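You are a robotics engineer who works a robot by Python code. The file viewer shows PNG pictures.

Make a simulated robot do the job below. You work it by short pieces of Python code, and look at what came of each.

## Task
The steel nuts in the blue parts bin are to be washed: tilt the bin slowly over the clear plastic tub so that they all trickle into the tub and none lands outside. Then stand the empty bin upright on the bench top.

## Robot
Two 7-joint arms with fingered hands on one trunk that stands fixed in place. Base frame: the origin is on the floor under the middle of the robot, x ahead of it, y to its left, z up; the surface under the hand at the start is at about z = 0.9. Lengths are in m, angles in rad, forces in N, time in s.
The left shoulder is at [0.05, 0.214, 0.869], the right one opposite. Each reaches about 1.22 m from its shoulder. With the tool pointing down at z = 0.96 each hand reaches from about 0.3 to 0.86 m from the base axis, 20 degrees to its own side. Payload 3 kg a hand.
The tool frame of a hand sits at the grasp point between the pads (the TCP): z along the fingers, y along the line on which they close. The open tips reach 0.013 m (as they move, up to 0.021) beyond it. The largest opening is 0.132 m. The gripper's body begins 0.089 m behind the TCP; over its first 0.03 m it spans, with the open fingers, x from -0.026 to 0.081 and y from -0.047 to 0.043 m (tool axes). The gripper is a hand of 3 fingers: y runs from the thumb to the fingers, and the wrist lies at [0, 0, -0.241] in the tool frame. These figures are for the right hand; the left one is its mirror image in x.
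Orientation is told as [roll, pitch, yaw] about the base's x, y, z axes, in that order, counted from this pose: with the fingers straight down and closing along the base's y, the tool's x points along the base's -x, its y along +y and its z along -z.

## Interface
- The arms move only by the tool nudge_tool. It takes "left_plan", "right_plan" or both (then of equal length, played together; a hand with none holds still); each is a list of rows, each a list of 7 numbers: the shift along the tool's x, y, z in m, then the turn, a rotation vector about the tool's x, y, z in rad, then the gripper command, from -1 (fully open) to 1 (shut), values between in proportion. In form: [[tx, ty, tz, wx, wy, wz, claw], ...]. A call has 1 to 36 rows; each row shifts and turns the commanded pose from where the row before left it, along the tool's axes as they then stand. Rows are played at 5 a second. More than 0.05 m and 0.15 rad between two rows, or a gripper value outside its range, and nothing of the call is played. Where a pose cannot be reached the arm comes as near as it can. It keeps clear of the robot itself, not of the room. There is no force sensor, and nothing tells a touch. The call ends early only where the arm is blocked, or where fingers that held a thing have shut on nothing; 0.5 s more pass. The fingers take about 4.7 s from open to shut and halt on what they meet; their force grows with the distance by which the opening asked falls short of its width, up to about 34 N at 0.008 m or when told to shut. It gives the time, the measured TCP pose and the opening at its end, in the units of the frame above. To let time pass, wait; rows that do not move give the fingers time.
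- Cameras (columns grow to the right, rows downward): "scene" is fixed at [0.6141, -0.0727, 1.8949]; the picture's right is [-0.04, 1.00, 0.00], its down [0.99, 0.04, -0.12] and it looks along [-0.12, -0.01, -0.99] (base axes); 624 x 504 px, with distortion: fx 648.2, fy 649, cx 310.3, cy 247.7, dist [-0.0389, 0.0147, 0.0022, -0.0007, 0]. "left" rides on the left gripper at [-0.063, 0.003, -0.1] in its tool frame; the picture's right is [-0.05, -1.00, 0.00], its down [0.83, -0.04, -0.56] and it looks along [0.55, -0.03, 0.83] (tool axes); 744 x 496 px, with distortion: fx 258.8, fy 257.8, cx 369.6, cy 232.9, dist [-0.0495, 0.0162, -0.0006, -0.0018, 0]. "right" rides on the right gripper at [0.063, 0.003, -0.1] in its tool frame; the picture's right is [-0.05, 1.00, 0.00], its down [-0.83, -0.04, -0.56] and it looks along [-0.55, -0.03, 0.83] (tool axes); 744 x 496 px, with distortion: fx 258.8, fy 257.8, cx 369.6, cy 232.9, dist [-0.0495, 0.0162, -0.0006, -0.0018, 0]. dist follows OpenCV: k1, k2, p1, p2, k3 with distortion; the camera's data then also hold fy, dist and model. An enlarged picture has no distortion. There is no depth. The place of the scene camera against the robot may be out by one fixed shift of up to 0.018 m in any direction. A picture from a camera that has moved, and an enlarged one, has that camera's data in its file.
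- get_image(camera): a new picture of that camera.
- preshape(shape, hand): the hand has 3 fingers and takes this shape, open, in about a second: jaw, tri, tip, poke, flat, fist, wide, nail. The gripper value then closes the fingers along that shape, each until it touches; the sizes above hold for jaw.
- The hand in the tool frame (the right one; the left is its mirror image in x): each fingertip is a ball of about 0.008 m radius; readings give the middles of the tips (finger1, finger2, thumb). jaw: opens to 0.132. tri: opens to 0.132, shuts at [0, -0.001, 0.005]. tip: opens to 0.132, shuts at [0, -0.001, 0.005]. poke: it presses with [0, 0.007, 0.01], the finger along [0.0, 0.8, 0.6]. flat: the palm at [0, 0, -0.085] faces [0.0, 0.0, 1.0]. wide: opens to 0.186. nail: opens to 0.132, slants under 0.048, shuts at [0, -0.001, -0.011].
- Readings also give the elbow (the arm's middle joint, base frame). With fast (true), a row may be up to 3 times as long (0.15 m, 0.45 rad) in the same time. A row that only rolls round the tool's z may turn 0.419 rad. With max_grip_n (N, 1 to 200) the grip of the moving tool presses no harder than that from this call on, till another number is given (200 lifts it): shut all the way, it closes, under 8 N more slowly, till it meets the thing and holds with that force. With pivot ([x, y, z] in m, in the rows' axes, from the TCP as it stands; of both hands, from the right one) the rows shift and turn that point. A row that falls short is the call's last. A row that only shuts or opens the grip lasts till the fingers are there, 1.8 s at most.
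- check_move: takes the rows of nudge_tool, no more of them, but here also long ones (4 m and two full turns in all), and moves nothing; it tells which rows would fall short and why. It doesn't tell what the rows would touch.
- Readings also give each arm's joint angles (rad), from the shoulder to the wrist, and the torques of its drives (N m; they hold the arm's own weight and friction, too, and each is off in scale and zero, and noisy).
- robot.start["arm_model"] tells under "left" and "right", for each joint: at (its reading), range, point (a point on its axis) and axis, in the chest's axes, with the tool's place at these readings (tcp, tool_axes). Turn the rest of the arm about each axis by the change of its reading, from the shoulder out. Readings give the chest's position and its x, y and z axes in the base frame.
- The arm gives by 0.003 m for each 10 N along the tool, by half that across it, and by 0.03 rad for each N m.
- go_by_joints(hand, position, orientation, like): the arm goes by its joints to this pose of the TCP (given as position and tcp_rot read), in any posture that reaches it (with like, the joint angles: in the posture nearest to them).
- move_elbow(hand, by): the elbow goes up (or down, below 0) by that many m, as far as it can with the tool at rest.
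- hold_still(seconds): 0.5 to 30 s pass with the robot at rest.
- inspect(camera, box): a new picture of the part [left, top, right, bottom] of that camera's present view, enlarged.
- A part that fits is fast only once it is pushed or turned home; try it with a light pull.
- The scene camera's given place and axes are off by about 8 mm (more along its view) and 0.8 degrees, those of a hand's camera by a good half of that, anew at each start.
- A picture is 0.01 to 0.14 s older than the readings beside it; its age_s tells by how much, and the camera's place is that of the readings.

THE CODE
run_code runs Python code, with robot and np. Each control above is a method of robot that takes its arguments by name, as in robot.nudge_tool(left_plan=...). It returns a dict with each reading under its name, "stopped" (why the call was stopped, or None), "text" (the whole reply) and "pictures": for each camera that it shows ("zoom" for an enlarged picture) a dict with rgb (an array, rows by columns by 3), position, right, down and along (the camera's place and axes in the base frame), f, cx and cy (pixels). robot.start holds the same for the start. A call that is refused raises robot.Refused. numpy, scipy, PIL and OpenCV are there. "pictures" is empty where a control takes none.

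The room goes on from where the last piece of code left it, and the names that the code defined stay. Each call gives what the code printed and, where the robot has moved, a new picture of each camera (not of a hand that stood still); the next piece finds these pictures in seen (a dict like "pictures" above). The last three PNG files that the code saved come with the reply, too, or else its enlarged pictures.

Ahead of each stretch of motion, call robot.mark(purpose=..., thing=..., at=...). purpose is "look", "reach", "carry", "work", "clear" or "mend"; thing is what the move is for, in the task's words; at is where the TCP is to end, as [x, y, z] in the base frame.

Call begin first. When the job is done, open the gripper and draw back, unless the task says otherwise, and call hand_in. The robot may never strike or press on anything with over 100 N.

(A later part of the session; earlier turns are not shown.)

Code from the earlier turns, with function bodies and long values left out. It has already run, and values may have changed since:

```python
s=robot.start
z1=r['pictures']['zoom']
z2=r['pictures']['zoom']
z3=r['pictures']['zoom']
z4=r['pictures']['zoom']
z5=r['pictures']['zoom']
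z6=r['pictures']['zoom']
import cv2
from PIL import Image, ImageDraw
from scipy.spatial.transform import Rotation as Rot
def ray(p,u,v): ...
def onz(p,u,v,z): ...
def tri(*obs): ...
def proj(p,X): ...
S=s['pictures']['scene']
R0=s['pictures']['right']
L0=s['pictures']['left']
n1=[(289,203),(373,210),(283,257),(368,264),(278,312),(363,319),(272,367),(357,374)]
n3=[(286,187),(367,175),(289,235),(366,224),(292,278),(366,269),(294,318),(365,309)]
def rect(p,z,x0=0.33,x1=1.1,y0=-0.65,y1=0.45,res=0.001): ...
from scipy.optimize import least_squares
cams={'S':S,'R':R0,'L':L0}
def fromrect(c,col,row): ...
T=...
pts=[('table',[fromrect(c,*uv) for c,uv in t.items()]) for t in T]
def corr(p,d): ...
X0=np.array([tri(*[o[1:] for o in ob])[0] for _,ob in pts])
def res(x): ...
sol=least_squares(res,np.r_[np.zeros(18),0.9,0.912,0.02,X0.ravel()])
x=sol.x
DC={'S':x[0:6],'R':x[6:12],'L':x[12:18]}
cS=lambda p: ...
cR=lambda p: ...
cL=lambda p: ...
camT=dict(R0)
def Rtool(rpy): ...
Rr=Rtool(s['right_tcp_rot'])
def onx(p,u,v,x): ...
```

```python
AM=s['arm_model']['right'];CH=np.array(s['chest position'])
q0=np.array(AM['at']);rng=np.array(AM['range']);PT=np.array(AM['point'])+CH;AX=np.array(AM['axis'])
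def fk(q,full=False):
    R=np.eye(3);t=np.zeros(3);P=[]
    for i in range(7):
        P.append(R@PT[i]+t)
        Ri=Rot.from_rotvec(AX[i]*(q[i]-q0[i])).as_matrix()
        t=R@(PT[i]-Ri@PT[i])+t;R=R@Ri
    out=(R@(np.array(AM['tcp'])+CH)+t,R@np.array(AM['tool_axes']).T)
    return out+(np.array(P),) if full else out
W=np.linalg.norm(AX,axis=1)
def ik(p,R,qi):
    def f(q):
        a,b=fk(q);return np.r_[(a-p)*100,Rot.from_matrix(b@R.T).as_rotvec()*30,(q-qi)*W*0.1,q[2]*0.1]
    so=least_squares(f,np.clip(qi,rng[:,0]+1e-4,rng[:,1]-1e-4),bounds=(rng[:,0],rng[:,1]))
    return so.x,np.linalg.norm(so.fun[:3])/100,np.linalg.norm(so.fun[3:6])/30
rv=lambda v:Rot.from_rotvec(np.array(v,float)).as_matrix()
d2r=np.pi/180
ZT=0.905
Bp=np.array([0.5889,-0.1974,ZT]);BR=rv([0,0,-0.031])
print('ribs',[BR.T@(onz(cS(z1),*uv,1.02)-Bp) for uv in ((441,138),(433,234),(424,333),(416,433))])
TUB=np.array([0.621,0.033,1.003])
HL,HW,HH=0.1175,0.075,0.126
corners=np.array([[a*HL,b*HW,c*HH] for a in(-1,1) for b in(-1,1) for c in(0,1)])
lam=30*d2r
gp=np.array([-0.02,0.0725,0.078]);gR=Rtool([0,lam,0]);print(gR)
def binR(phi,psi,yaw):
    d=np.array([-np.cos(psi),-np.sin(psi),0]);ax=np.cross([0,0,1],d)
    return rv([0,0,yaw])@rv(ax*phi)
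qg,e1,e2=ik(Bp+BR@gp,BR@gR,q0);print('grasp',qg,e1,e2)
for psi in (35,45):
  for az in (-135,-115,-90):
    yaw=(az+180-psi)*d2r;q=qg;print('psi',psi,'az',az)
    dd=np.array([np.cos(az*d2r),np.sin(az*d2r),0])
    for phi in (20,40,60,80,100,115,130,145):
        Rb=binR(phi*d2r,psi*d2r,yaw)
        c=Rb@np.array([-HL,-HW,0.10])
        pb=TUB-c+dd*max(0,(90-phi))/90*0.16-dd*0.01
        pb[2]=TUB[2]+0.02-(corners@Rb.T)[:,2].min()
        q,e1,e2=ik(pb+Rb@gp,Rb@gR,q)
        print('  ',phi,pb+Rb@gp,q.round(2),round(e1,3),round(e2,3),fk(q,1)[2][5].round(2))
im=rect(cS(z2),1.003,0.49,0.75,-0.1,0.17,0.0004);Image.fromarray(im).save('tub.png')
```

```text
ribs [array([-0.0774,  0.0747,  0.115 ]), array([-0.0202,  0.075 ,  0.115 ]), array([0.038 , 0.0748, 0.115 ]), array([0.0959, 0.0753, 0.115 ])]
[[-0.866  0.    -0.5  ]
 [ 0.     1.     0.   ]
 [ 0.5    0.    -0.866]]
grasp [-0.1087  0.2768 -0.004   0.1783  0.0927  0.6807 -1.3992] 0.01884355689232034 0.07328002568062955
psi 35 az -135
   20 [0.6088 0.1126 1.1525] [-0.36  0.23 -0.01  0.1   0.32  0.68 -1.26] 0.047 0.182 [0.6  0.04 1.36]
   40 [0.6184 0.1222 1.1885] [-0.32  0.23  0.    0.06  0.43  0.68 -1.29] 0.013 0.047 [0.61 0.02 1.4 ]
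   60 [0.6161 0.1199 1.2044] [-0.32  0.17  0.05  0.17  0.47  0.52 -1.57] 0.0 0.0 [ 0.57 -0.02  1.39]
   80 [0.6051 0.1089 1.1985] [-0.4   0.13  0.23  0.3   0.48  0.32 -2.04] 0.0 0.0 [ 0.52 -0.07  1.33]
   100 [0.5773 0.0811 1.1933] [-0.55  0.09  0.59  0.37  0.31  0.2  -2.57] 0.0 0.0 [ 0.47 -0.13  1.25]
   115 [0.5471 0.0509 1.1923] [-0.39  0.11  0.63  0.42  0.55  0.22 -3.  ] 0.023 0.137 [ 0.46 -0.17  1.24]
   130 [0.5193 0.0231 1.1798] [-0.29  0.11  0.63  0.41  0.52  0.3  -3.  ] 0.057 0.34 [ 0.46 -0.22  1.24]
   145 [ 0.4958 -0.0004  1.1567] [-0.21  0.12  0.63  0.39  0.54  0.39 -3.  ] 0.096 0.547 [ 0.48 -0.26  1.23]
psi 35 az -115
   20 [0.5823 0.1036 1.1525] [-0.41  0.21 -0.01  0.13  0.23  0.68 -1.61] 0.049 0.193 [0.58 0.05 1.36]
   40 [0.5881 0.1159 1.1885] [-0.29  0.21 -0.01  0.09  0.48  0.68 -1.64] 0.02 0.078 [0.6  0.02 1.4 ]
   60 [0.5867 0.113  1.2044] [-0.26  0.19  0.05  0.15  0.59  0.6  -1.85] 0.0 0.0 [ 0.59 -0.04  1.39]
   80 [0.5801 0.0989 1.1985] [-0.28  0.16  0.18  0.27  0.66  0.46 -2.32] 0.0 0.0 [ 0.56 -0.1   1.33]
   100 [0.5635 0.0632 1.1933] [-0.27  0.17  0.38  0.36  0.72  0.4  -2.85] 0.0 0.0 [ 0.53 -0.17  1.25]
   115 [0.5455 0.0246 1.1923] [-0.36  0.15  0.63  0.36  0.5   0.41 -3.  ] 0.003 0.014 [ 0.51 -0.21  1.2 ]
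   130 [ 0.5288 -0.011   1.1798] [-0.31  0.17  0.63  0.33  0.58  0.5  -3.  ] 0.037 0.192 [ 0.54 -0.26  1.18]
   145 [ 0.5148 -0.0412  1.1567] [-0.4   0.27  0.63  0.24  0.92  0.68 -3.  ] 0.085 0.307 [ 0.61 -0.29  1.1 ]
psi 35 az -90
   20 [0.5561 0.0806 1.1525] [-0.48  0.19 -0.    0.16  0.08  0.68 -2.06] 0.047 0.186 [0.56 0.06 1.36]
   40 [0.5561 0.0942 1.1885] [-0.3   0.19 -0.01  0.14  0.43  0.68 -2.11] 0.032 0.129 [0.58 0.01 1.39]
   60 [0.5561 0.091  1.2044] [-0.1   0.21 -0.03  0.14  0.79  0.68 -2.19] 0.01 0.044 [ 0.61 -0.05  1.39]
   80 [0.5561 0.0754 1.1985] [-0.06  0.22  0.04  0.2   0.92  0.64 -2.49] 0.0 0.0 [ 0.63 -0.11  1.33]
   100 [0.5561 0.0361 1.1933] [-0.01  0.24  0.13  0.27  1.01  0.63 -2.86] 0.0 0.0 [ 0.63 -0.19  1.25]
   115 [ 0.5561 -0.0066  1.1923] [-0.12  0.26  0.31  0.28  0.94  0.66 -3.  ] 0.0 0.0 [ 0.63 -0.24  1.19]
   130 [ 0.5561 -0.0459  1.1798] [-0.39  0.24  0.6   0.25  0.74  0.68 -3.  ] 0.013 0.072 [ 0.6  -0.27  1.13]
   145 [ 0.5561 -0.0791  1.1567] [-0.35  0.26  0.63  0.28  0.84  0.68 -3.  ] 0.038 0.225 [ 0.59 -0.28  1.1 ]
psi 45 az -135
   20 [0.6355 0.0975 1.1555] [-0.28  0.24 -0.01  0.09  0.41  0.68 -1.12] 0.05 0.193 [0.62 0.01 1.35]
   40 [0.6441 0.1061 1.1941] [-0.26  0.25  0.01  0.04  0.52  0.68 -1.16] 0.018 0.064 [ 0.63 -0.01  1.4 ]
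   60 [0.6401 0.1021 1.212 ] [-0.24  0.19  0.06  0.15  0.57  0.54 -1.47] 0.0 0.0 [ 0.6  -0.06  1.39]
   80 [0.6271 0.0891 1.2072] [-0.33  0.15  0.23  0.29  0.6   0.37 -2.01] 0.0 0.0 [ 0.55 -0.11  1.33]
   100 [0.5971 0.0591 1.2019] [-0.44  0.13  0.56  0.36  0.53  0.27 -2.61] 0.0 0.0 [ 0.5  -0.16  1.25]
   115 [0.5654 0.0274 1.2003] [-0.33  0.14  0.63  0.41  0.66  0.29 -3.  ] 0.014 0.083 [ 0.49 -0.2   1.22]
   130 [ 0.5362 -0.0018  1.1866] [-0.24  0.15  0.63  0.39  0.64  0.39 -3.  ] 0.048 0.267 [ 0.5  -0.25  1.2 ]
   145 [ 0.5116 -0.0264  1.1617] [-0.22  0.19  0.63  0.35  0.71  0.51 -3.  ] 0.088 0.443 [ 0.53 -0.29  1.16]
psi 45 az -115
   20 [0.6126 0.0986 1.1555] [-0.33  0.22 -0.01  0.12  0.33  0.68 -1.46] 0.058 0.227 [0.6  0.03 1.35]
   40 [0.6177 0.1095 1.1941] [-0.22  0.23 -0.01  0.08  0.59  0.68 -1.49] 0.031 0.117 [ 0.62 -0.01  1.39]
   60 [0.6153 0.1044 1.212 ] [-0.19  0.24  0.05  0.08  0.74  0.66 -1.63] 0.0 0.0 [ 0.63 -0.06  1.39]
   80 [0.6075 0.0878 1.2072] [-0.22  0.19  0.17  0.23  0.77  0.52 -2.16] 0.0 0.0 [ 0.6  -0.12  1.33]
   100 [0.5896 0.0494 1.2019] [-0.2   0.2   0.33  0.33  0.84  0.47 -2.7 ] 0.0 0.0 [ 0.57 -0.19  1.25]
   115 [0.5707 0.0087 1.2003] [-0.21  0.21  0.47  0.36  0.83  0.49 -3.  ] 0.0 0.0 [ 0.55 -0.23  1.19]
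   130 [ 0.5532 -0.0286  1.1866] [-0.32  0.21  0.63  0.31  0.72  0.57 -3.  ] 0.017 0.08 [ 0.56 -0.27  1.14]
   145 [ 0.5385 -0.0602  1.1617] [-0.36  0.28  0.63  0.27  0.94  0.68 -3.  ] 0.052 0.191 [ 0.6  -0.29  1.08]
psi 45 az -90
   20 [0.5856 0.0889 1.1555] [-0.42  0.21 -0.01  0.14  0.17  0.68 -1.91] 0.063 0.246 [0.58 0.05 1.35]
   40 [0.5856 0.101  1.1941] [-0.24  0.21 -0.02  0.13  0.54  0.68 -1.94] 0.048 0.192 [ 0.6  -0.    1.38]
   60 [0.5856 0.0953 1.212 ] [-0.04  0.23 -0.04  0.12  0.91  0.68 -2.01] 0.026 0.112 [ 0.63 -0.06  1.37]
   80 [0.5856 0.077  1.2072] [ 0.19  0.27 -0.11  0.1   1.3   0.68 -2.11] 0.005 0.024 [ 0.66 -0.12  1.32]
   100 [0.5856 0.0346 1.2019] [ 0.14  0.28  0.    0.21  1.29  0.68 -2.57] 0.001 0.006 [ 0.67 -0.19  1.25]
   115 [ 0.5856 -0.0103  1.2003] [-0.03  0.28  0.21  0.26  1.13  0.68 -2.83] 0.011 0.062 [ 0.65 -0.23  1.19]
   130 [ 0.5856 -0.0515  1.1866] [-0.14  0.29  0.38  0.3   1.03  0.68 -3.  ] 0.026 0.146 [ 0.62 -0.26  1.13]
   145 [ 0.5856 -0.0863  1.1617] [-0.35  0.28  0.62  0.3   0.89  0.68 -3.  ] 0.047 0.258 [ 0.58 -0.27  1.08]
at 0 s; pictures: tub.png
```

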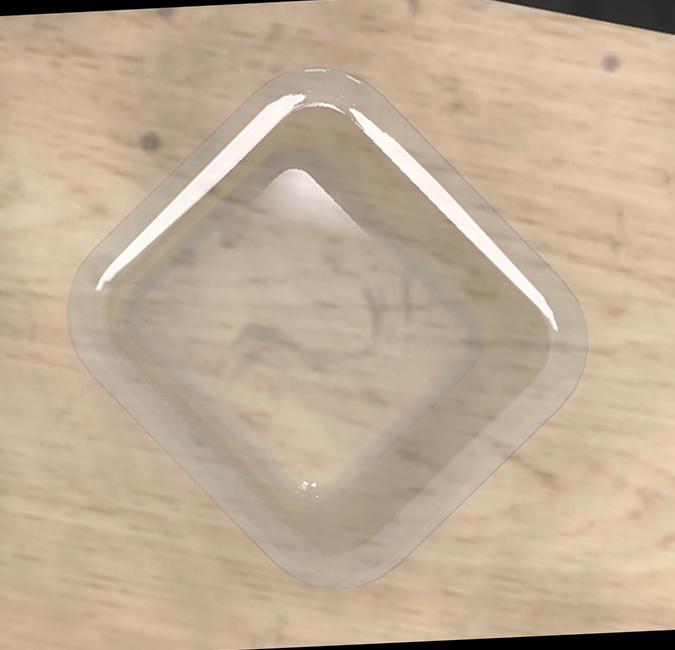

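```python
import time, itertools
def rod(a,th):
    x,y,z=a;c=np.cos(th);sn=np.sin(th);C=1-c
    return np.array([[c+x*x*C,x*y*C-z*sn,x*z*C+y*sn],[y*x*C+z*sn,c+y*y*C,y*z*C-x*sn],[z*x*C-y*sn,z*y*C+x*sn,c+z*z*C]])
class Arm:
    def __init__(a,side):
        m=s['arm_model'][side];a.q0=np.array(m['at']);a.rng=np.array(m['range']);a.PT=np.array(m['point'])+CH
        ax=np.array(m['axis']);a.W=np.linalg.norm(ax,axis=1);a.U=ax/a.W[:,None];a.tcp=np.array(m['tcp'])+CH
        u,_,vt=np.linalg.svd(np.array(m['tool_axes']).T);a.R=u@vt
    def fk(a,q):
        R=np.eye(3);t=np.zeros(3);P=np.zeros((7,3));A=np.zeros((7,3))
        for i in range(7):
            P[i]=R@a.PT[i]+t;A[i]=R@a.U[i]
            R=R@rod(a.U[i],a.W[i]*(q[i]-a.q0[i]));t=P[i]-R@a.PT[i]
        return R@a.tcp+t,R@a.R,P,A
    def ik(a,p,Rd,q,n=25):
        q=q.copy()
        for it in range(n):
            x,R,P,A=a.fk(q)
            e=np.r_[p-x,0.3*cv2.Rodrigues(Rd@R.T)[0].ravel()]
            if np.linalg.norm(e)<3e-4:break
            J=np.vstack([np.cross(A,x-P).T,0.3*A.T]);fr=np.ones(7)
            for k in range(3):
                Jf=J*fr;dq=Jf.T@np.linalg.solve(Jf@Jf.T+2e-4*np.eye(6),e)
                bad=((q<=a.rng[:,0]+1e-6)&(dq<0))|((q>=a.rng[:,1]-1e-6)&(dq>0))
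                if not bad.any():break
                fr[bad]=0
            dq*=min(1,0.3/max(abs(dq).max(),1e-9))
            q=np.clip(q+dq/a.W,a.rng[:,0],a.rng[:,1])
        return q,np.linalg.norm(e)
    def margin(a,q): return (np.minimum(q-a.rng[:,0],a.rng[:,1]-q)*a.W)
ARM={k:Arm(k) for k in('left','right')}
def binR(phi,psi,yaw):   # psi>0: toward the -y front corner
    d=np.array([-np.cos(psi),-np.sin(psi),0]);ax=np.cross([0,0,1],d)
    return rod([0,0,1],yaw)@rod(ax,phi)
def cand(side,wall,flip,lam,psi,yaw,verbose=False,gx=-0.02):
    a=ARM[side];gp=np.array([gx,wall*0.0725,0.075]);gR=Rtool([0,lam*d2r,0])@rod([0,0,1],flip*np.pi)
    q=a.q0.copy();q[6]-=np.sign(q[6])*np.pi*flip
    q,e=a.ik(Bp+BR@gp,BR@gR,q);m=a.margin(q).min();q1=q.copy();trav=0;low=9;near=9
    if e>1e-3:return None
    other=ARM['left' if side=='right' else 'right'].tcp
    ps=psi*d2r*wall;dd=rod([0,0,1],yaw*d2r)@np.array([-np.cos(ps),-np.sin(ps),0])
    seq=[(Bp+[0,0,0.115],BR)]
    for phi in (25,50,75,95,110,125,140):
        Rb=binR(phi*d2r,ps,yaw*d2r*min(1,phi/75));c=Rb@np.array([-HL,-wall*HW,0.10])
        pb=TUB-c+dd*max(0,(90-phi))/90*0.14-dd*0.01
        pb[2]=TUB[2]+0.015-(corners@Rb.T)[:,2].min();seq.append((pb,Rb))
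    for pb,Rb in seq:
        qn,e=a.ik(pb+Rb@gp,Rb@gR,q)
        x,R,P,A=a.fk(qn)
        if verbose:print((pb+Rb@gp).round(3),qn.round(2),round(e,4),P[5].round(2),a.margin(qn).min().round(2))
        if e>1e-3 and not verbose:return None
        trav+=np.linalg.norm((qn-q)*a.W);q=qn;m=min(m,a.margin(q).min());low=min(low,P[5][2])
        near=min(near,min(np.linalg.norm(P[k][:2]-other[:2]) for k in(3,4,5)))
    return round(m,2),round(trav,2),round(low,2),round(near,2)
t0=time.time();out=[]
for side,wall,flip,lam_,psi,yaw in itertools.product(('right','left'),(1,-1),(0,1),(-45,-30,-15,0,10),(30,50,65),(-90,-60,-30,0,30,60,90)):
    r=cand(side,wall,flip,lam_,psi,yaw)
    if r:out.append((r,(side,wall,flip,lam_,psi,yaw)))
out.sort(key=lambda o:-o[0][0]);print(time.time()-t0,len(out))
for o in out[:70]:print([float(v) for v in o[0]],o[1])
```

```text
6.526309013366699 167
[0.16, 5.16, 0.99, 0.09] ('right', 1, 0, -45, 65, 0)
[0.13, 4.21, 0.99, 0.1] ('right', -1, 1, -45, 65, 60)
[0.11, 5.4, 0.97, 0.14] ('right', -1, 1, -15, 65, 90)
[0.05, 4.75, 0.98, 0.08] ('right', 1, 0, -30, 65, -30)
[0.05, 4.21, 0.99, 0.1] ('right', -1, 0, -45, 65, 60)
[0.03, 4.75, 0.95, 0.05] ('right', 1, 0, -15, 30, 0)
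[0.03, 4.75, 0.95, 0.05] ('right', 1, 1, -15, 30, 0)
[0.02, 4.98, 0.97, 0.05] ('right', 1, 0, -45, 50, 0)
[0.02, 5.01, 0.96, 0.08] ('right', 1, 0, -30, 50, 0)
[0.02, 5.01, 0.96, 0.08] ('right', 1, 1, -30, 50, 0)
[0.02, 4.65, 0.97, 0.12] ('right', -1, 0, -15, 50, 60)
[0.02, 4.65, 0.97, 0.12] ('right', -1, 1, -15, 50, 60)
[0.01, 6.72, 0.97, 0.17] ('left', 1, 0, -45, 50, -90)
[0.01, 6.27, 0.97, 0.17] ('left', 1, 0, -15, 50, -60)
[0.01, 6.73, 0.97, 0.17] ('left', 1, 1, -45, 50, -90)
[0.01, 5.21, 0.93, 0.02] ('left', -1, 0, -30, 30, 0)
[0.01, 5.36, 0.97, 0.06] ('left', -1, 1, -45, 50, 0)
[0.01, 5.21, 0.93, 0.02] ('left', -1, 1, -30, 30, 0)
[0.01, 6.17, 0.98, 0.02] ('left', -1, 1, -30, 65, 30)
[0.0, 5.69, 0.93, 0.1] ('right', 1, 0, -45, 30, 60)
[0.0, 5.41, 0.97, 0.1] ('right', 1, 0, -45, 50, 30)
[0.0, 4.79, 0.99, 0.16] ('right', 1, 0, -45, 65, 60)
[0.0, 5.07, 0.93, 0.02] ('right', 1, 0, -30, 30, 0)
[0.0, 6.28, 0.98, 0.13] ('right', 1, 0, -30, 65, 0)
[0.0, 4.9, 0.98, 0.17] ('right', 1, 0, -30, 65, 30)
[0.0, 5.26, 0.98, 0.19] ('right', 1, 0, -30, 65, 60)
[0.0, 6.03, 0.95, 0.05] ('right', 1, 0, -15, 30, -60)
[0.0, 6.26, 0.95, 0.1] ('right', 1, 0, -15, 30, 30)
[0.0, 5.41, 0.97, 0.06] ('right', 1, 0, -15, 50, -30)
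[0.0, 6.18, 0.97, 0.13] ('right', 1, 0, -15, 50, 0)
[0.0, 5.54, 0.97, 0.14] ('right', 1, 0, -15, 65, -30)
[0.0, 7.55, 0.97, 0.02] ('right', 1, 0, 0, 30, -30)
[0.0, 5.59, 0.97, 0.08] ('right', 1, 0, 0, 30, 0)
[0.0, 7.65, 0.99, 0.02] ('right', 1, 0, 0, 50, -60)
[0.0, 6.34, 0.99, 0.11] ('right', 1, 0, 0, 50, -30)
[0.0, 7.65, 0.98, 0.02] ('right', 1, 0, 0, 65, -90)
[0.0, 5.96, 0.98, 0.11] ('right', 1, 0, 0, 65, -60)
[0.0, 7.1, 0.98, 0.17] ('right', 1, 0, 0, 65, -30)
[0.0, 6.53, 1.0, 0.1] ('right', 1, 0, 10, 30, 0)
[0.0, 6.38, 1.01, 0.14] ('right', 1, 0, 10, 50, -30)
[0.0, 7.12, 0.99, 0.13] ('right', 1, 1, -45, 65, 30)
[0.0, 4.79, 0.99, 0.16] ('right', 1, 1, -45, 65, 60)
[0.0, 5.07, 0.93, 0.02] ('right', 1, 1, -30, 30, 0)
[0.0, 6.32, 0.96, 0.02] ('right', 1, 1, -30, 50, -30)
[0.0, 4.9, 0.98, 0.17] ('right', 1, 1, -30, 65, 30)
[0.0, 5.27, 0.98, 0.19] ('right', 1, 1, -30, 65, 60)
[0.0, 6.26, 0.95, 0.1] ('right', 1, 1, -15, 30, 30)
[0.0, 5.41, 0.97, 0.06] ('right', 1, 1, -15, 50, -30)
[0.0, 6.18, 0.97, 0.13] ('right', 1, 1, -15, 50, 0)
[0.0, 7.04, 0.97, 0.05] ('right', 1, 1, -15, 65, -60)
[0.0, 5.54, 0.97, 0.14] ('right', 1, 1, -15, 65, -30)
[0.0, 5.59, 0.97, 0.08] ('right', 1, 1, 0, 30, 0)
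[0.0, 8.08, 0.97, 0.13] ('right', 1, 1, 0, 30, 30)
[0.0, 6.34, 0.99, 0.11] ('right', 1, 1, 0, 50, -30)
[0.0, 8.27, 0.99, 0.16] ('right', 1, 1, 0, 50, 0)
[0.0, 6.0, 0.98, 0.1] ('right', 1, 1, 0, 65, -60)
[0.0, 7.1, 0.98, 0.17] ('right', 1, 1, 0, 65, -30)
[0.0, 5.81, 0.98, 0.2] ('right', 1, 1, 0, 65, 0)
[0.0, 6.53, 1.0, 0.1] ('right', 1, 1, 10, 30, 0)
[0.0, 7.61, 1.0, 0.15] ('right', 1, 1, 10, 30, 30)
[0.0, 6.38, 1.01, 0.14] ('right', 1, 1, 10, 50, -30)
[0.0, 4.3, 0.93, 0.22] ('right', -1, 0, -45, 30, 60)
[0.0, 4.58, 0.97, 0.11] ('right', -1, 0, -45, 50, 30)
[0.0, 5.27, 0.97, 0.18] ('right', -1, 0, -45, 50, 60)
[0.0, 6.12, 0.97, 0.2] ('right', -1, 0, -45, 50, 90)
[0.0, 5.64, 0.99, 0.07] ('right', -1, 0, -45, 65, -30)
[0.0, 5.38, 0.99, 0.02] ('right', -1, 0, -45, 65, 0)
[0.0, 5.13, 0.99, 0.23] ('right', -1, 0, -45, 65, 90)
[0.0, 5.22, 0.93, 0.23] ('right', -1, 0, -30, 30, 60)
[0.0, 5.44, 0.96, 0.09] ('right', -1, 0, -30, 50, 30)
at 0 s; pictures: none, as the robot has not moved
```

```python
def ikc(a,p,Rd,q,n=30):
    mid=a.rng.mean(1)
    q,e=a.ik(p,Rd,q)
    for it in range(n):
        x,R,P,A=a.fk(q);J=np.vstack([np.cross(A,x-P).T,0.3*A.T]);nv=np.linalg.svd(J)[2][-1]
        cost=lambda q:np.exp(-a.margin(q)/0.15).sum()+0.02*(q[2]*2)**2
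        best=min((0,0.06,-0.06),key=lambda t:cost(q+t*nv/a.W))
        if best==0:break
        q2,e2=a.ik(p,Rd,np.clip(q+best*nv/a.W,a.rng[:,0],a.rng[:,1]))
        if e2>max(e,5e-4) or cost(q2)>=cost(q):break
        q,e=q2,e2
    return q,e
def balls(side,q,op=0.0):
    x,R,P,A=ARM[side].fk(q);sg=1 if side=='right' else -1;B=[]
    for v,r in (((0,op,0),.025),((0,-op,0),.02),((0,0,-.05),.05+op*.3),((0,0,-.11),.047),((0,0,-.17),.055),((sg*.063,0,-.11),.025)):B.append(np.r_[x+R@np.array(v),r])
    for i,j,r in((5,4,.06),(4,3,.07),(3,2,.075)):
        for t in np.linspace(0,1,5):B.append(np.r_[P[i]*(1-t)+P[j]*t,r])
    return np.array(B)
OB={k:balls(k,ARM[k].q0,0.07) for k in ARM}
def clr(B,C): return (np.linalg.norm(B[:,None,:3]-C[None,:,:3],axis=2)-B[:,None,3]-C[None,:,3]).min()
def cand(side,wall,flip,lam,psi,yaw,verbose=False,gx=0.01):
    a=ARM[side];gp=np.array([gx,wall*0.0725,0.075]);gR=Rtool([0,lam*d2r,0])@rod([0,0,1],flip*np.pi)
    q=a.q0.copy();q[6]-=np.sign(q[6])*np.pi*flip
    q,e=ikc(a,Bp+BR@gp,BR@gR,q);m=a.margin(q).min();trav=0;low=9;near=9;ms=9
    if verbose:print('grasp',q.round(2),e,m)
    elif e>1e-3:return None
    other=OB['left' if side=='right' else 'right']
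    ps=psi*d2r*wall;dd=rod([0,0,1],yaw*d2r)@np.array([-np.cos(ps),-np.sin(ps),0])
    seq=[(Bp+[-0.02,0,0.125],binR(12*d2r,ps,0))]
    for phi in (30,50,65,80,95,110,125,140):
        Rb=binR(phi*d2r,ps,yaw*d2r*min(1,phi/75));c=Rb@np.array([-HL,-wall*HW,0.10])
        pb=TUB-c+dd*max(0,(90-phi))/90*0.14-dd*0.01
        pb[2]=TUB[2]+0.015-(corners@Rb.T)[:,2].min();seq.append((pb,Rb))
    for pb,Rb in seq:
        qn,e=ikc(a,pb+Rb@gp,Rb@gR,q,8)
        x,R,P,A=a.fk(qn);B=np.vstack([balls(side,qn),np.c_[pb+corners@Rb.T,np.zeros(8)]])
        if verbose:print((pb+Rb@gp).round(3),qn.round(2),round(e,4),P[5].round(2),a.margin(qn).min().round(2),clr(B,other).round(3))
        if e>1e-3 and not verbose:return None
        trav+=np.linalg.norm((qn-q)*a.W);q=qn;m=min(m,a.margin(q).min());low=min(low,P[5][2]);ms=min(ms,abs(q[5]*3))
        near=min(near,clr(B,other))
    return round(m,2),round(trav,2),round(low,2),round(near,3),round(ms,2)
t0=time.time();out=[]
for side,wall,flip,lam_,psi,yaw in itertools.product(('right','left'),(1,-1),(0,1),(-15,0,10,18),(25,40,55),(-90,-60,-30,0,15,30,45,60,90)):
    r=cand(side,wall,flip,lam_,psi,yaw)
    if r:out.append((r,(side,wall,flip,lam_,psi,yaw)))
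out.sort(key=lambda o:-o[0][0]);print(time.time()-t0,len(out))
for o in out[:70]:print([float(v) for v in o[0]],o[1])
```

```text
16.311131954193115 103
[0.26, 7.1, 1.01, -0.022, 0.18] ('right', -1, 0, 10, 25, 30)
[0.26, 6.59, 1.01, -0.021, 0.18] ('right', -1, 1, 10, 25, 30)
[0.22, 6.58, 1.0, -0.057, 0.1] ('right', 1, 1, 0, 40, -30)
[0.21, 6.29, 1.01, 0.018, 0.25] ('right', -1, 0, 10, 25, 60)
[0.21, 7.18, 1.01, 0.018, 0.12] ('right', -1, 1, 10, 25, 60)
[0.19, 7.94, 0.98, 0.027, 0.12] ('right', 1, 0, -15, 55, 0)
[0.19, 8.02, 0.98, 0.027, 0.12] ('right', 1, 1, -15, 55, 0)
[0.17, 6.9, 0.99, -0.075, 0.12] ('right', 1, 0, 0, 25, 0)
[0.17, 6.52, 0.99, -0.029, 0.11] ('right', 1, 0, 0, 25, 15)
[0.17, 6.65, 0.99, -0.029, 0.09] ('right', 1, 1, 0, 25, 15)
[0.17, 7.31, 0.98, -0.008, 0.14] ('right', -1, 1, -15, 55, 90)
[0.17, 6.54, 1.0, -0.008, 0.22] ('right', -1, 1, 0, 55, 90)
[0.16, 7.42, 1.0, 0.014, 0.13] ('right', 1, 0, 0, 40, 0)
[0.16, 6.36, 0.99, -0.028, 0.01] ('right', -1, 0, 0, 25, 30)
[0.16, 5.37, 1.01, -0.08, 1.1] ('right', -1, 0, 10, 25, 0)
[0.16, 5.88, 0.99, -0.028, 0.03] ('right', -1, 1, 0, 25, 30)
[0.15, 6.65, 0.99, -0.075, 0.25] ('right', 1, 1, 0, 25, 0)
[0.15, 7.62, 1.0, 0.014, 0.13] ('right', 1, 1, 0, 40, 0)
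[0.15, 7.1, 1.0, 0.026, 0.12] ('right', 1, 1, 0, 55, -30)
[0.15, 5.85, 0.99, 0.021, 0.23] ('right', -1, 0, 0, 25, 45)
[0.15, 6.03, 1.01, -0.02, 0.08] ('right', -1, 0, 10, 25, 45)
[0.15, 5.52, 0.99, 0.021, 0.23] ('right', -1, 1, 0, 25, 45)
[0.15, 7.06, 0.98, -0.02, 0.19] ('left', 1, 1, -15, 55, -90)
[0.14, 6.59, 0.98, -0.04, 0.16] ('right', 1, 0, -15, 55, -30)
[0.14, 7.2, 1.0, 0.026, 0.12] ('right', 1, 0, 0, 55, -30)
[0.14, 6.45, 1.0, -0.026, 0.18] ('right', -1, 0, 0, 40, 60)
[0.14, 6.68, 1.0, -0.019, 0.18] ('right', -1, 1, 0, 40, 60)
[0.14, 6.08, 1.01, 0.021, 0.08] ('right', -1, 1, 10, 25, 45)
[0.12, 8.05, 1.0, -0.055, 0.05] ('right', 1, 1, 0, 55, -60)
[0.12, 6.54, 0.98, -0.048, 0.21] ('right', -1, 0, -15, 55, 60)
[0.12, 6.42, 0.98, -0.008, 0.22] ('right', -1, 0, -15, 55, 90)
[0.12, 6.47, 0.98, -0.048, 0.21] ('right', -1, 1, -15, 55, 60)
[0.12, 6.27, 0.97, -0.016, 0.03] ('left', 1, 0, -15, 40, -60)
[0.11, 6.25, 0.96, -0.091, 0.94] ('right', 1, 0, -15, 25, -60)
[0.11, 7.74, 0.97, -0.047, 0.25] ('right', -1, 0, -15, 40, 30)
[0.11, 7.04, 0.97, -0.047, 0.25] ('right', -1, 1, -15, 40, 30)
[0.11, 6.25, 0.99, 0.017, 0.25] ('left', 1, 0, 0, 25, -30)
[0.11, 6.09, 0.97, -0.016, 0.14] ('left', 1, 1, -15, 40, -60)
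[0.11, 6.27, 0.99, 0.017, 0.24] ('left', 1, 1, 0, 25, -30)
[0.1, 7.0, 0.97, -0.006, 0.25] ('right', 1, 0, -15, 40, 15)
[0.1, 7.42, 1.01, -0.013, 0.2] ('right', 1, 0, 10, 25, 15)
[0.1, 7.0, 0.97, -0.006, 0.25] ('right', 1, 1, -15, 40, 15)
[0.1, 7.52, 1.01, -0.013, 0.2] ('right', 1, 1, 10, 25, 15)
[0.09, 7.01, 0.96, -0.089, 0.17] ('right', 1, 0, -15, 25, 0)
[0.09, 8.07, 1.0, -0.062, 0.24] ('right', 1, 0, 0, 40, -30)
[0.09, 7.33, 1.0, -0.061, 0.47] ('right', -1, 0, 0, 40, 30)
[0.09, 7.82, 1.0, -0.036, 0.17] ('right', -1, 0, 0, 40, 45)
[0.09, 5.43, 0.97, 0.02, 0.04] ('right', -1, 1, -15, 40, 60)
[0.09, 7.01, 1.0, -0.036, 0.17] ('right', -1, 1, 0, 40, 45)
[0.08, 5.01, 0.96, 0.021, 0.17] ('right', -1, 0, -15, 25, 45)
[0.08, 6.75, 1.0, -0.028, 0.29] ('right', -1, 0, 0, 55, 90)
[0.08, 4.89, 0.96, 0.021, 0.16] ('right', -1, 1, -15, 25, 45)
[0.08, 6.5, 0.97, -0.016, 0.22] ('left', 1, 0, -15, 40, -30)
[0.07, 5.82, 0.96, -0.089, 0.12] ('right', 1, 1, -15, 25, 0)
[0.07, 8.17, 1.0, 0.028, 0.44] ('right', 1, 1, 0, 40, 15)
[0.07, 6.9, 1.02, -0.021, 0.14] ('right', -1, 0, 10, 40, 60)
[0.07, 8.29, 1.0, 0.01, 0.54] ('right', -1, 1, 0, 40, 90)
[0.07, 6.9, 1.02, -0.021, 0.14] ('right', -1, 1, 10, 40, 60)
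[0.07, 7.03, 0.99, -0.018, 0.48] ('left', 1, 1, 0, 25, 0)
[0.06, 7.19, 1.0, 0.063, 0.71] ('right', 1, 1, 0, 55, 0)
[0.06, 6.33, 1.0, -0.096, 0.88] ('right', -1, 0, 0, 55, 45)
[0.06, 7.23, 0.97, -0.016, 0.2] ('left', 1, 1, -15, 40, -30)
[0.05, 6.24, 0.96, -0.036, 0.06] ('right', 1, 0, -15, 25, 30)
[0.05, 5.82, 0.97, -0.026, 0.02] ('right', 1, 0, -15, 40, 0)
[0.05, 6.87, 1.01, -0.044, 0.08] ('right', 1, 0, 10, 25, 0)
[0.05, 6.24, 0.96, -0.036, 0.06] ('right', 1, 1, -15, 25, 30)
[0.05, 6.47, 0.99, 0.005, 0.76] ('right', 1, 1, 0, 25, 45)
[0.05, 6.99, 1.01, -0.044, 0.07] ('right', 1, 1, 10, 25, 0)
[0.05, 8.56, 1.02, -0.057, 0.15] ('right', -1, 0, 10, 40, 45)
[0.05, 8.27, 1.02, -0.055, 0.15] ('right', -1, 1, 10, 40, 45)
at 0 s; pictures: none, as the robot has not moved
```

```python
for c in (('right',-1,0,10,25,60),('right',-1,0,18,25,70),('right',-1,1,18,25,70),('right',-1,1,15,25,90),('right',-1,0,15,25,90),('right',-1,0,15,30,110)):
    print(c);print(cand(*c,verbose=True))
r=robot.check_move(right_plan=[[-0.14,0.03,0.26,0,0.3,0]])
print(r)
```

```text
('right', -1, 0, 10, 25, 60)
grasp [ 0.1   0.25  0.    0.21 -0.01  0.58 -1.64] 2.0085196726457204e-06 0.30331315056918207
[ 0.564 -0.263  1.112] [ 0.04  0.14 -0.    0.26 -0.08  0.56 -1.61] 0.0003 [ 0.56 -0.24  1.35] 0.37 0.17
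[ 0.718 -0.097  1.172] [-0.27  0.22  0.    0.08 -0.18  0.61 -1.78] 0.0 [ 0.63 -0.08  1.4 ] 0.21 0.082
[ 0.728 -0.039  1.202] [-0.32  0.16  0.01  0.2  -0.13  0.39 -1.92] 0.0 [ 0.57 -0.06  1.38] 0.86 0.078
[ 0.721 -0.01   1.211] [-0.42  0.13  0.12  0.27 -0.12  0.23 -2.18] 0.0 [ 0.53 -0.08  1.35] 0.82 0.089
[ 0.708 -0.004  1.206] [-0.69  0.08  0.42  0.31 -0.52  0.12 -2.33] 0.0 [ 0.51 -0.12  1.28] 0.42 0.082
[ 0.683 -0.021  1.2  ] [-0.57  0.11  0.37  0.39 -0.65 -0.08 -2.1 ] 0.0 [ 0.48 -0.14  1.22] 0.51 0.059
[ 0.644 -0.048  1.203] [-0.43  0.16  0.29  0.45 -0.59 -0.29 -2.04] 0.0 [ 0.44 -0.17  1.16] 0.68 0.04
[ 0.608 -0.073  1.193] [-0.36  0.23  0.24  0.48 -0.58 -0.48 -2.04] 0.0 [ 0.42 -0.18  1.09] 0.6 0.048
[ 0.576 -0.096  1.171] [-0.51  0.26  0.42  0.47 -0.86 -0.57 -2.17] 0.0 [ 0.42 -0.19  1.01] 0.34 0.018
(np.float64(0.21), np.float64(6.29), np.float64(1.01), np.float64(0.018), np.float64(0.25))
('right', -1, 0, 18, 25, 70)
grasp [ 0.12  0.28 -0.02  0.16  0.01  0.66 -1.63] 0.00017304224418827189 0.04779964536485583
[ 0.564 -0.263  1.112] [ 0.04  0.16 -0.01  0.22 -0.09  0.63 -1.62] 0.0 [ 0.59 -0.24  1.35] 0.14 0.17
[ 0.733 -0.097  1.172] [-0.35  0.26  0.05  0.03 -0.28  0.68 -1.9 ] 0.0367 [ 0.66 -0.07  1.37] 0.0 0.062
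[ 0.738 -0.029  1.202] [-0.31  0.19  0.    0.12 -0.09  0.5  -2.04] 0.0 [ 0.6  -0.05  1.4 ] 0.55 0.069
[0.727 0.005 1.211] [-0.4   0.15  0.11  0.22 -0.02  0.32 -2.33] 0.0 [ 0.56 -0.07  1.37] 0.67 0.097
[0.713 0.012 1.206] [-0.67  0.1   0.41  0.26 -0.23  0.22 -2.68] 0.0 [ 0.54 -0.12  1.31] 0.32 0.068
[ 0.691 -0.01   1.2  ] [-0.69  0.04  0.63  0.3  -0.28  0.12 -3.  ] 0.0064 [ 0.5  -0.15  1.25] 0.0 0.053
[ 0.658 -0.043  1.203] [-0.58  0.08  0.49  0.42 -1.   -0.12 -1.99] 0.0 [ 0.47 -0.19  1.19] 0.27 0.047
[ 0.627 -0.074  1.193] [-0.45  0.16  0.44  0.46 -0.95 -0.31 -2.  ] 0.0 [ 0.44 -0.21  1.12] 0.37 0.04
[ 0.599 -0.101  1.171] [-0.41  0.25  0.37  0.47 -0.91 -0.51 -1.98] 0.0 [ 0.44 -0.22  1.04] 0.51 0.027
(np.float64(0.0), np.float64(7.29), np.float64(1.04), np.float64(0.027), np.float64(0.36))
('right', -1, 1, 18, 25, 70)
grasp [ 0.12  0.28 -0.02  0.16  0.01  0.66  1.51] 0.00017343367369408922 0.047666645856630475
[ 0.564 -0.263  1.112] [ 0.04  0.16 -0.    0.22 -0.09  0.63  1.53] 0.0 [ 0.59 -0.24  1.35] 0.14 0.17
[ 0.733 -0.097  1.172] [-0.35  0.26  0.05  0.03 -0.28  0.68  1.24] 0.0366 [ 0.66 -0.07  1.37] 0.0 0.062
[ 0.738 -0.029  1.202] [-0.31  0.19 -0.    0.12 -0.09  0.5   1.1 ] 0.0 [ 0.6  -0.05  1.4 ] 0.55 0.069
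[0.727 0.005 1.211] [-0.22  0.15  0.    0.22  0.21  0.32  0.76] 0.0 [ 0.56 -0.07  1.37] 1.07 0.097
[0.713 0.012 1.206] [-0.2   0.15  0.17  0.32  0.71  0.19 -0.1 ] 0.0 [ 0.54 -0.12  1.31] 0.92 0.068
[ 0.691 -0.01   1.2  ] [-0.57  0.09  0.63  0.33  0.27  0.11 -0.41] 0.0021 [ 0.5  -0.15  1.25] 0.0 0.053
[ 0.658 -0.043  1.203] [-0.56  0.09  0.47  0.42 -0.98 -0.13  1.16] 0.0 [ 0.47 -0.19  1.19] 0.31 0.047
[ 0.627 -0.074  1.193] [-0.44  0.16  0.42  0.46 -0.92 -0.32  1.15] 0.0 [ 0.44 -0.21  1.12] 0.42 0.04
[ 0.599 -0.101  1.171] [-0.39  0.25  0.35  0.47 -0.88 -0.52  1.18] 0.0 [ 0.44 -0.22  1.04] 0.5 0.027
(np.float64(0.0), np.float64(8.83), np.float64(1.04), np.float64(0.027), np.float64(0.34))
('right', -1, 1, 15, 25, 90)
grasp [ 0.12  0.26 -0.02  0.18  0.01  0.63  1.51] 8.61118475989532e-05 0.14460632251272626
[ 0.564 -0.263  1.112] [ 0.04  0.15 -0.    0.23 -0.08  0.61  1.53] 0.0003 [ 0.58 -0.24  1.35] 0.22 0.17
[ 0.765 -0.089  1.172] [-0.13  0.27 -0.06  0.   -0.05  0.68  1.17] 0.0475 [ 0.67 -0.08  1.36] 0.0 0.079
[ 0.754 -0.003  1.202] [-0.23  0.21 -0.    0.1   0.12  0.5   0.84] 0.0 [ 0.62 -0.06  1.4 ] 0.55 0.095
[0.731 0.037 1.211] [-0.1   0.18  0.01  0.2   0.58  0.37  0.29] 0.0 [ 0.6  -0.1   1.36] 0.93 0.079
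[0.714 0.045 1.206] [ 0.02  0.2   0.05  0.29  1.13  0.34 -0.46] 0.0003 [ 0.6  -0.14  1.3 ] 1.01 0.05
[0.702 0.017 1.2  ] [ 0.05  0.22  0.13  0.41  1.55  0.36 -1.21] 0.0 [ 0.58 -0.19  1.24] 0.92 0.056
[ 0.682 -0.026  1.203] [ 0.08  0.25  0.21  0.47  1.64  0.44 -1.56] 0.0 [ 0.56 -0.23  1.18] 0.69 0.054
[ 0.663 -0.066  1.193] [ 0.05  0.29  0.32  0.48  1.54  0.52 -1.71] 0.0 [ 0.54 -0.26  1.11] 0.5 0.041
[ 0.647 -0.101  1.171] [-0.05  0.34  0.44  0.46  1.45  0.6  -1.73] 0.0003 [ 0.54 -0.26  1.03] 0.24 0.063
(np.float64(0.0), np.float64(6.58), np.float64(1.03), np.float64(0.041), np.float64(1.03))
('right', -1, 0, 15, 25, 90)
grasp [ 0.12  0.26 -0.02  0.18  0.01  0.63 -1.63] 8.591499424250428e-05 0.14473367793454817
[ 0.564 -0.263  1.112] [ 0.04  0.15 -0.    0.23 -0.08  0.61 -1.61] 0.0003 [ 0.58 -0.24  1.35] 0.22 0.17
[ 0.765 -0.089  1.172] [-0.13  0.27 -0.06  0.   -0.05  0.68 -1.97] 0.0475 [ 0.67 -0.08  1.36] 0.0 0.079
[ 0.754 -0.003  1.202] [-0.2   0.21 -0.02  0.1   0.15  0.5  -2.3 ] 0.0 [ 0.62 -0.06  1.4 ] 0.55 0.096
[0.731 0.037 1.211] [-0.45  0.17  0.22  0.18  0.17  0.38 -2.8 ] 0.0 [ 0.6  -0.1   1.36] 0.2 0.079
[0.714 0.045 1.206] [-0.99  0.06  0.63  0.14 -0.37  0.4  -3.  ] 0.0963 [ 0.58 -0.12  1.28] 0.0 0.05
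[0.702 0.017 1.2  ] [-0.83  0.02  0.63  0.23 -0.31  0.27 -3.  ] 0.0773 [ 0.53 -0.15  1.3 ] 0.0 0.056
[ 0.682 -0.026  1.203] [-0.67  0.01  0.63  0.29 -0.22  0.21 -3.  ] 0.1295 [ 0.49 -0.18  1.3 ] 0.0 0.054
[ 0.663 -0.066  1.193] [-0.54  0.    0.63  0.34 -0.15  0.15 -3.  ] 0.1927 [ 0.46 -0.19  1.3 ] 0.0 0.041
[ 0.647 -0.101  1.171] [-0.55  0.25  0.5   0.35 -1.38 -0.47 -1.42] 0.0 [ 0.54 -0.26  1.03] 0.26 0.063
(np.float64(0.0), np.float64(8.46), np.float64(1.03), np.float64(0.041), np.float64(0.45))
('right', -1, 0, 15, 30, 110)
grasp [ 0.12  0.26 -0.02  0.18  0.01  0.63 -1.63] 8.591499424250428e-05 0.14473367793454817
[ 0.565 -0.262  1.113] [ 0.03  0.16 -0.01  0.23 -0.09  0.61 -1.6 ] 0.0003 [ 0.58 -0.24  1.35] 0.21 0.168
[ 0.789 -0.07   1.175] [-0.17  0.29 -0.05 -0.01 -0.09  0.68 -2.09] 0.0678 [ 0.68 -0.07  1.35] 0.0 0.063
[0.756 0.029 1.207] [-0.13  0.23 -0.07  0.06  0.28  0.53 -2.45] 0.0 [ 0.63 -0.05  1.4 ] 0.46 0.094
[0.716 0.069 1.217] [ 0.52  0.19 -0.34  0.06  1.21  0.45 -2.8 ] 0.0 [ 0.61 -0.09  1.36] 0.21 0.048
[0.693 0.072 1.212] [ 0.62  0.32 -0.34 -0.08  1.35  0.48 -2.78] 0.0 [ 0.62 -0.14  1.31] 0.22 0.037
[0.687 0.04  1.206] [ 0.6   0.44 -0.29 -0.18  1.35  0.48 -2.66] 0.0 [ 0.62 -0.19  1.24] 0.34 0.054
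[ 0.679 -0.007  1.209] [ 0.6   0.51 -0.23 -0.21  1.52  0.45 -2.73] 0.0 [ 0.61 -0.24  1.18] 0.27 0.028
[ 0.671 -0.052  1.198] [ 0.33  0.57 -0.02 -0.23  1.84  0.43 -2.87] 0.0 [ 0.6  -0.27  1.11] 0.13 0.041
[ 0.664 -0.091  1.175] [ 0.39  0.62 -0.05 -0.23  2.02  0.4  -3.  ] 0.0245 [ 0.58 -0.27  1.05] 0.0 0.075
(np.float64(0.0), np.float64(6.25), np.float64(1.05), np.float64(0.028), np.float64(1.19))
Traceback (most recent call last):
  File "code10", line 4, in <module>
    r=robot.check_move(right_plan=[[-0.14,0.03,0.26,0,0.3,0]])
Refused: a row must be a list of 7 entries
at 0 s; pictures: none, as the robot has not moved
```

```python
def rows_from(p,R,poses,g):
    rows=[];gs=np.broadcast_to(g,len(poses))
    for (pn,Rn),gi in zip(poses,gs):
        rows.append([*map(float,R.T@(pn-p)),*map(float,Rot.from_matrix(R.T@Rn).as_rotvec()),float(gi)]);p,R=pn,Rn
    return rows
cur=[np.array(s['right_position']),Rtool(s['right_tcp_rot'])]
lam=12*d2r;gp=np.array([0.005,-0.0725,0.072]);gR=Rtool([0,lam,0])@rod([0,0,1],np.pi)
Gp,GR=Bp+BR@gp,BR@gR
pre=Gp-GR[:,2]*0.10
print(Gp,pre)
for psi,yaw in((25,90),(25,80),(25,50),(35,95)):
    ps=-psi*d2r;dd=rod([0,0,1],yaw*d2r)@np.array([-np.cos(ps),-np.sin(ps),0])
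    seq=[((cur[0]+pre)/2,cur[1]@rod([0,0,1],1.5)),(pre,GR),(Gp,GR),(Gp+[0,0,0.15],GR)]
    for phi in (20,35,50,65,80,90,100,110,120,130,140,150):
        Rb=binR(phi*d2r,ps,yaw*d2r*min(1,phi/75));c=Rb@np.array([-HL,HW,0.10])
        pb=TUB-c+np.array([-0.14,-0.05,0])*max(0,(90-phi))/90-dd*0.01
        pb[2]=TUB[2]+0.015-(corners@Rb.T)[:,2].min();seq.append((pb+Rb@gp,Rb@gR))
    r=robot.check_move(right_plan=rows_from(*cur,seq,0.5))
    print(psi,yaw,r['text'][:900])
```

```text
[ 0.5917 -0.27    0.977 ] [ 0.6124 -0.2707  1.0748]
25 90 right hand would fall short: row 4 (row 4: joint 6 at its end (1 is at the shoulder); short by 0.005 m and 0.0 rad; another posture of the arm reaches the last pose)
right fingertips at the last pose, as now bent (base frame): [[0.685, -0.171, 1.179], [0.701, -0.161, 1.164], [0.593, -0.06, 1.139]]
25 80 right hand would fall short: row 4 (row 4: joint 6 at its end (1 is at the shoulder); short by 0.005 m and 0.0 rad; another posture of the arm reaches the last pose)
right fingertips at the last pose, as now bent (base frame): [[0.649, -0.179, 1.179], [0.666, -0.172, 1.164], [0.577, -0.054, 1.139]]
25 50 right hand would fall short: row 4, 12, 13, 14, 15, 16 (row 4: joint 6 at its end (1 is at the shoulder); short by 0.005 m and 0.0 rad; no clear posture reaches the last pose from here; it does with the tool turned by [0.017, -0.262, 0.052] rad about the base axes)
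right fingertips at the last pose, as now bent (base frame): [[0.539, -0.164, 1.179], [0.557, -0.167, 1.164], [0.54, -0.02, 1.139]]
35 95 right hand would fall short: row 4 (row 4: joint 6 at its end (1 is at the shoulder); short by 0.005 m and 0.0 rad; another posture of the arm reaches the last pose)
right fingertips at the last pose, as now bent (base frame): [[0.623, -0.172, 1.19], [0.642, -0.167, 1.176], [0.564, -0.045, 1.139]]
at 0 s; pictures: scene
```

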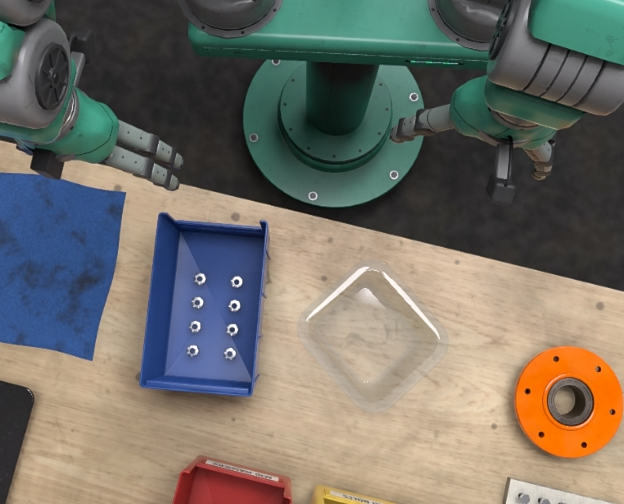

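```python
def ease(n,a=0.25):
    t=(np.arange(n)+0.5)/n;v=np.minimum(1,np.minimum(t,1-t)/a);return np.cumsum(v)/v.sum()
def show(r):
    for k in('stopped','clock','right_position','right_tcp_rot','right_gripper_width','right_fingertips','right_joint angles','right_joint torques'):print(k,r.get(k))
def play(poses,g,check=True,**kw):
    global cur,last
    rows=rows_from(*cur,poses,g);A=np.array(rows)
    print('rows',len(rows),'max step',np.linalg.norm(A[:,:3],axis=1).max().round(4),np.linalg.norm(A[:,3:6],axis=1).max().round(3))
    if check:
        c=robot.check_move(right_plan=rows)['text'];print(c.split('\n')[0])
        if 'fall short' in c: raise RuntimeError(c)
    r=robot.nudge_tool(right_plan=rows,**kw);last=r;cur=[poses[-1][0].copy(),poses[-1][1].copy()];show(r)
    print('err',np.array(r['right_position'])-cur[0],Rot.from_matrix(Rtool(r['right_tcp_rot'])@cur[1].T).as_rotvec())
    return r
gv=lambda w:1-2*w/0.132
n=28;e=ease(n,0.2);poses=[]
for u in e:
    R=rod([0,0,1],-0.136+(0.136-0.031)*u)@Rtool([0,lam*u*u,0])@rod([0,0,1],np.pi*u)
    poses.append((cur[0]+(pre-cur[0])*u,R))
robot.mark(purpose='reach',thing='blue parts bin',at=[float(v) for v in Gp])
r=play(poses,np.linspace(-1,gv(0.036),n+1)[1:])
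```

```text
rows 28 max step 0.0104 0.136
every row is in reach
stopped None
clock 6.1
right_position [0.6122, -0.2698, 1.0761]
right_tcp_rot [-0.004, -0.21, 3.115]
right_gripper_width 0.0363
right_fingertips [[0.0117, 0.0261, 0.005], [-0.0116, 0.026, 0.0061], [-0.0006, -0.0272, 0.0048]]
right_joint angles [0.503, 0.208, -0.244, 0.164, 0.384, 0.663, 1.482]
right_joint torques [1.13, -13.97, 4.47, -2.29, 0.02, 0.26, -0.21]
err [-0.0002  0.0009  0.0013] [0.0039 0.0004 0.0036]
at 6 s; pictures: scene, right
```

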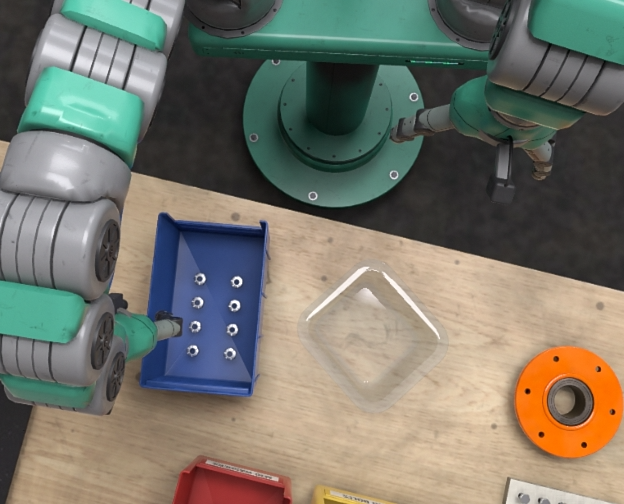

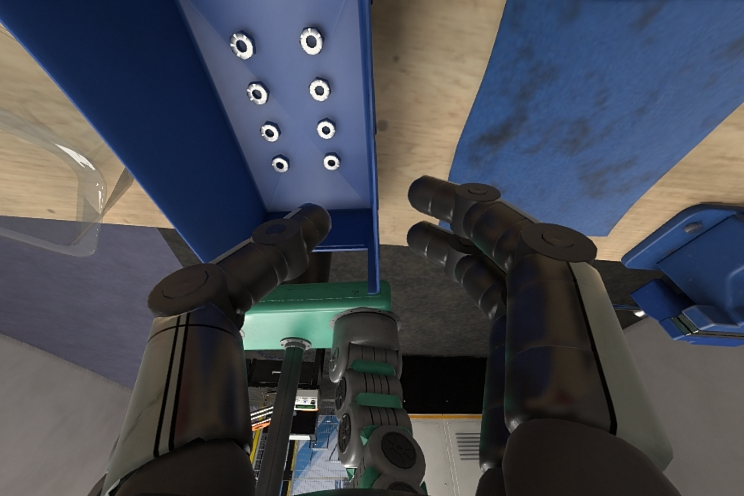

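```python
R1=seen['right'];r1=last
# hand camera correction in the tool frame
dT=np.r_[Rr.T@DC['R'][:3],Rr.T@DC['R'][3:]]
def cH(p,r):
    R=Rtool(r['right_tcp_rot']);return corr(p,np.r_[R@dT[:3],R@dT[3:]])
def binlines():
    t=[(-HL,-HW,HH),(HL,-HW,HH),(HL,HW,HH),(-HL,HW,HH),(-HL,HW-.013,HH),(-HL+.002,HW-.013,.071),(-HL+.002,-HW+.013,.071),(-HL,-HW+.013,HH),(-HL,-HW,HH)]
    a,b=HL-.008,HW-.008
    f=[(-a,-b,.003),(a,-b,.003),(a,b,.003),(-a,b,.003),(-a,-b,.003)]
    return [np.array(t),np.array(f)]
def overlay(p,lines,name,sc=2,col=(255,0,0)):
    im=Image.fromarray(np.asarray(p['rgb']));im=im.resize((im.width*sc,im.height*sc),Image.BICUBIC);d=ImageDraw.Draw(im)
    for L in lines:
        for a,b in zip(L[:-1],L[1:]):
            P=a+np.linspace(0,1,40)[:,None]*(b-a);V=P-p['position']
            P=P[(V@p['along'])/np.linalg.norm(V,axis=1)>0.4]
            if len(P)>1:d.line([tuple((u+.5)*sc-.5) for u in proj(p,P)],fill=col)
    im.save(name)
overlay(cH(R1,r1),[Bp+L@BR.T for L in binlines()],'ov.png')
print('thumb',onx(camT,186,288,.011),onx(camT,277,231,.011));print('f1',onx(camT,558,241,.022),onx(camT,478,191,.022))
nr=[(331,161),(280,164),(326,129),(270,131),(319,89),(258,93),(311,40),(242,45)]
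for a,b,c in zip(n1,n3,nr):print(tri((cS(z1),*a),(cR(z3),*b),(cH(R1,r1),*c)))
zz=robot.inspect(camera='right',box=[290,190,410,300])
```

```text
thumb [ 0.011  -0.0538 -0.0471] [ 0.011  -0.0352 -0.0179]
f1 [ 0.022   0.0503 -0.0461] [ 0.022   0.0403 -0.0139]
(array([ 0.5521, -0.2245,  0.9105]), [0.0018, 0.0014, 0.0011])
(array([ 0.5538, -0.1683,  0.9115]), [0.0016, 0.0016, 0.0012])
(array([ 0.5882, -0.226 ,  0.9118]), [0.0019, 0.0014, 0.0013])
(array([ 0.5903, -0.1697,  0.9107]), [0.0021, 0.0017, 0.0016])
(array([ 0.6245, -0.2269,  0.9112]), [0.002, 0.0012, 0.0015])
(array([ 0.6264, -0.171 ,  0.912 ]), [0.0019, 0.0017, 0.0017])
(array([ 0.6606, -0.2284,  0.9115]), [0.0021, 0.001, 0.0017])
(array([ 0.6623, -0.1724,  0.912 ]), [0.0019, 0.0012, 0.0016])
at 6 s; pictures: ov.png
```

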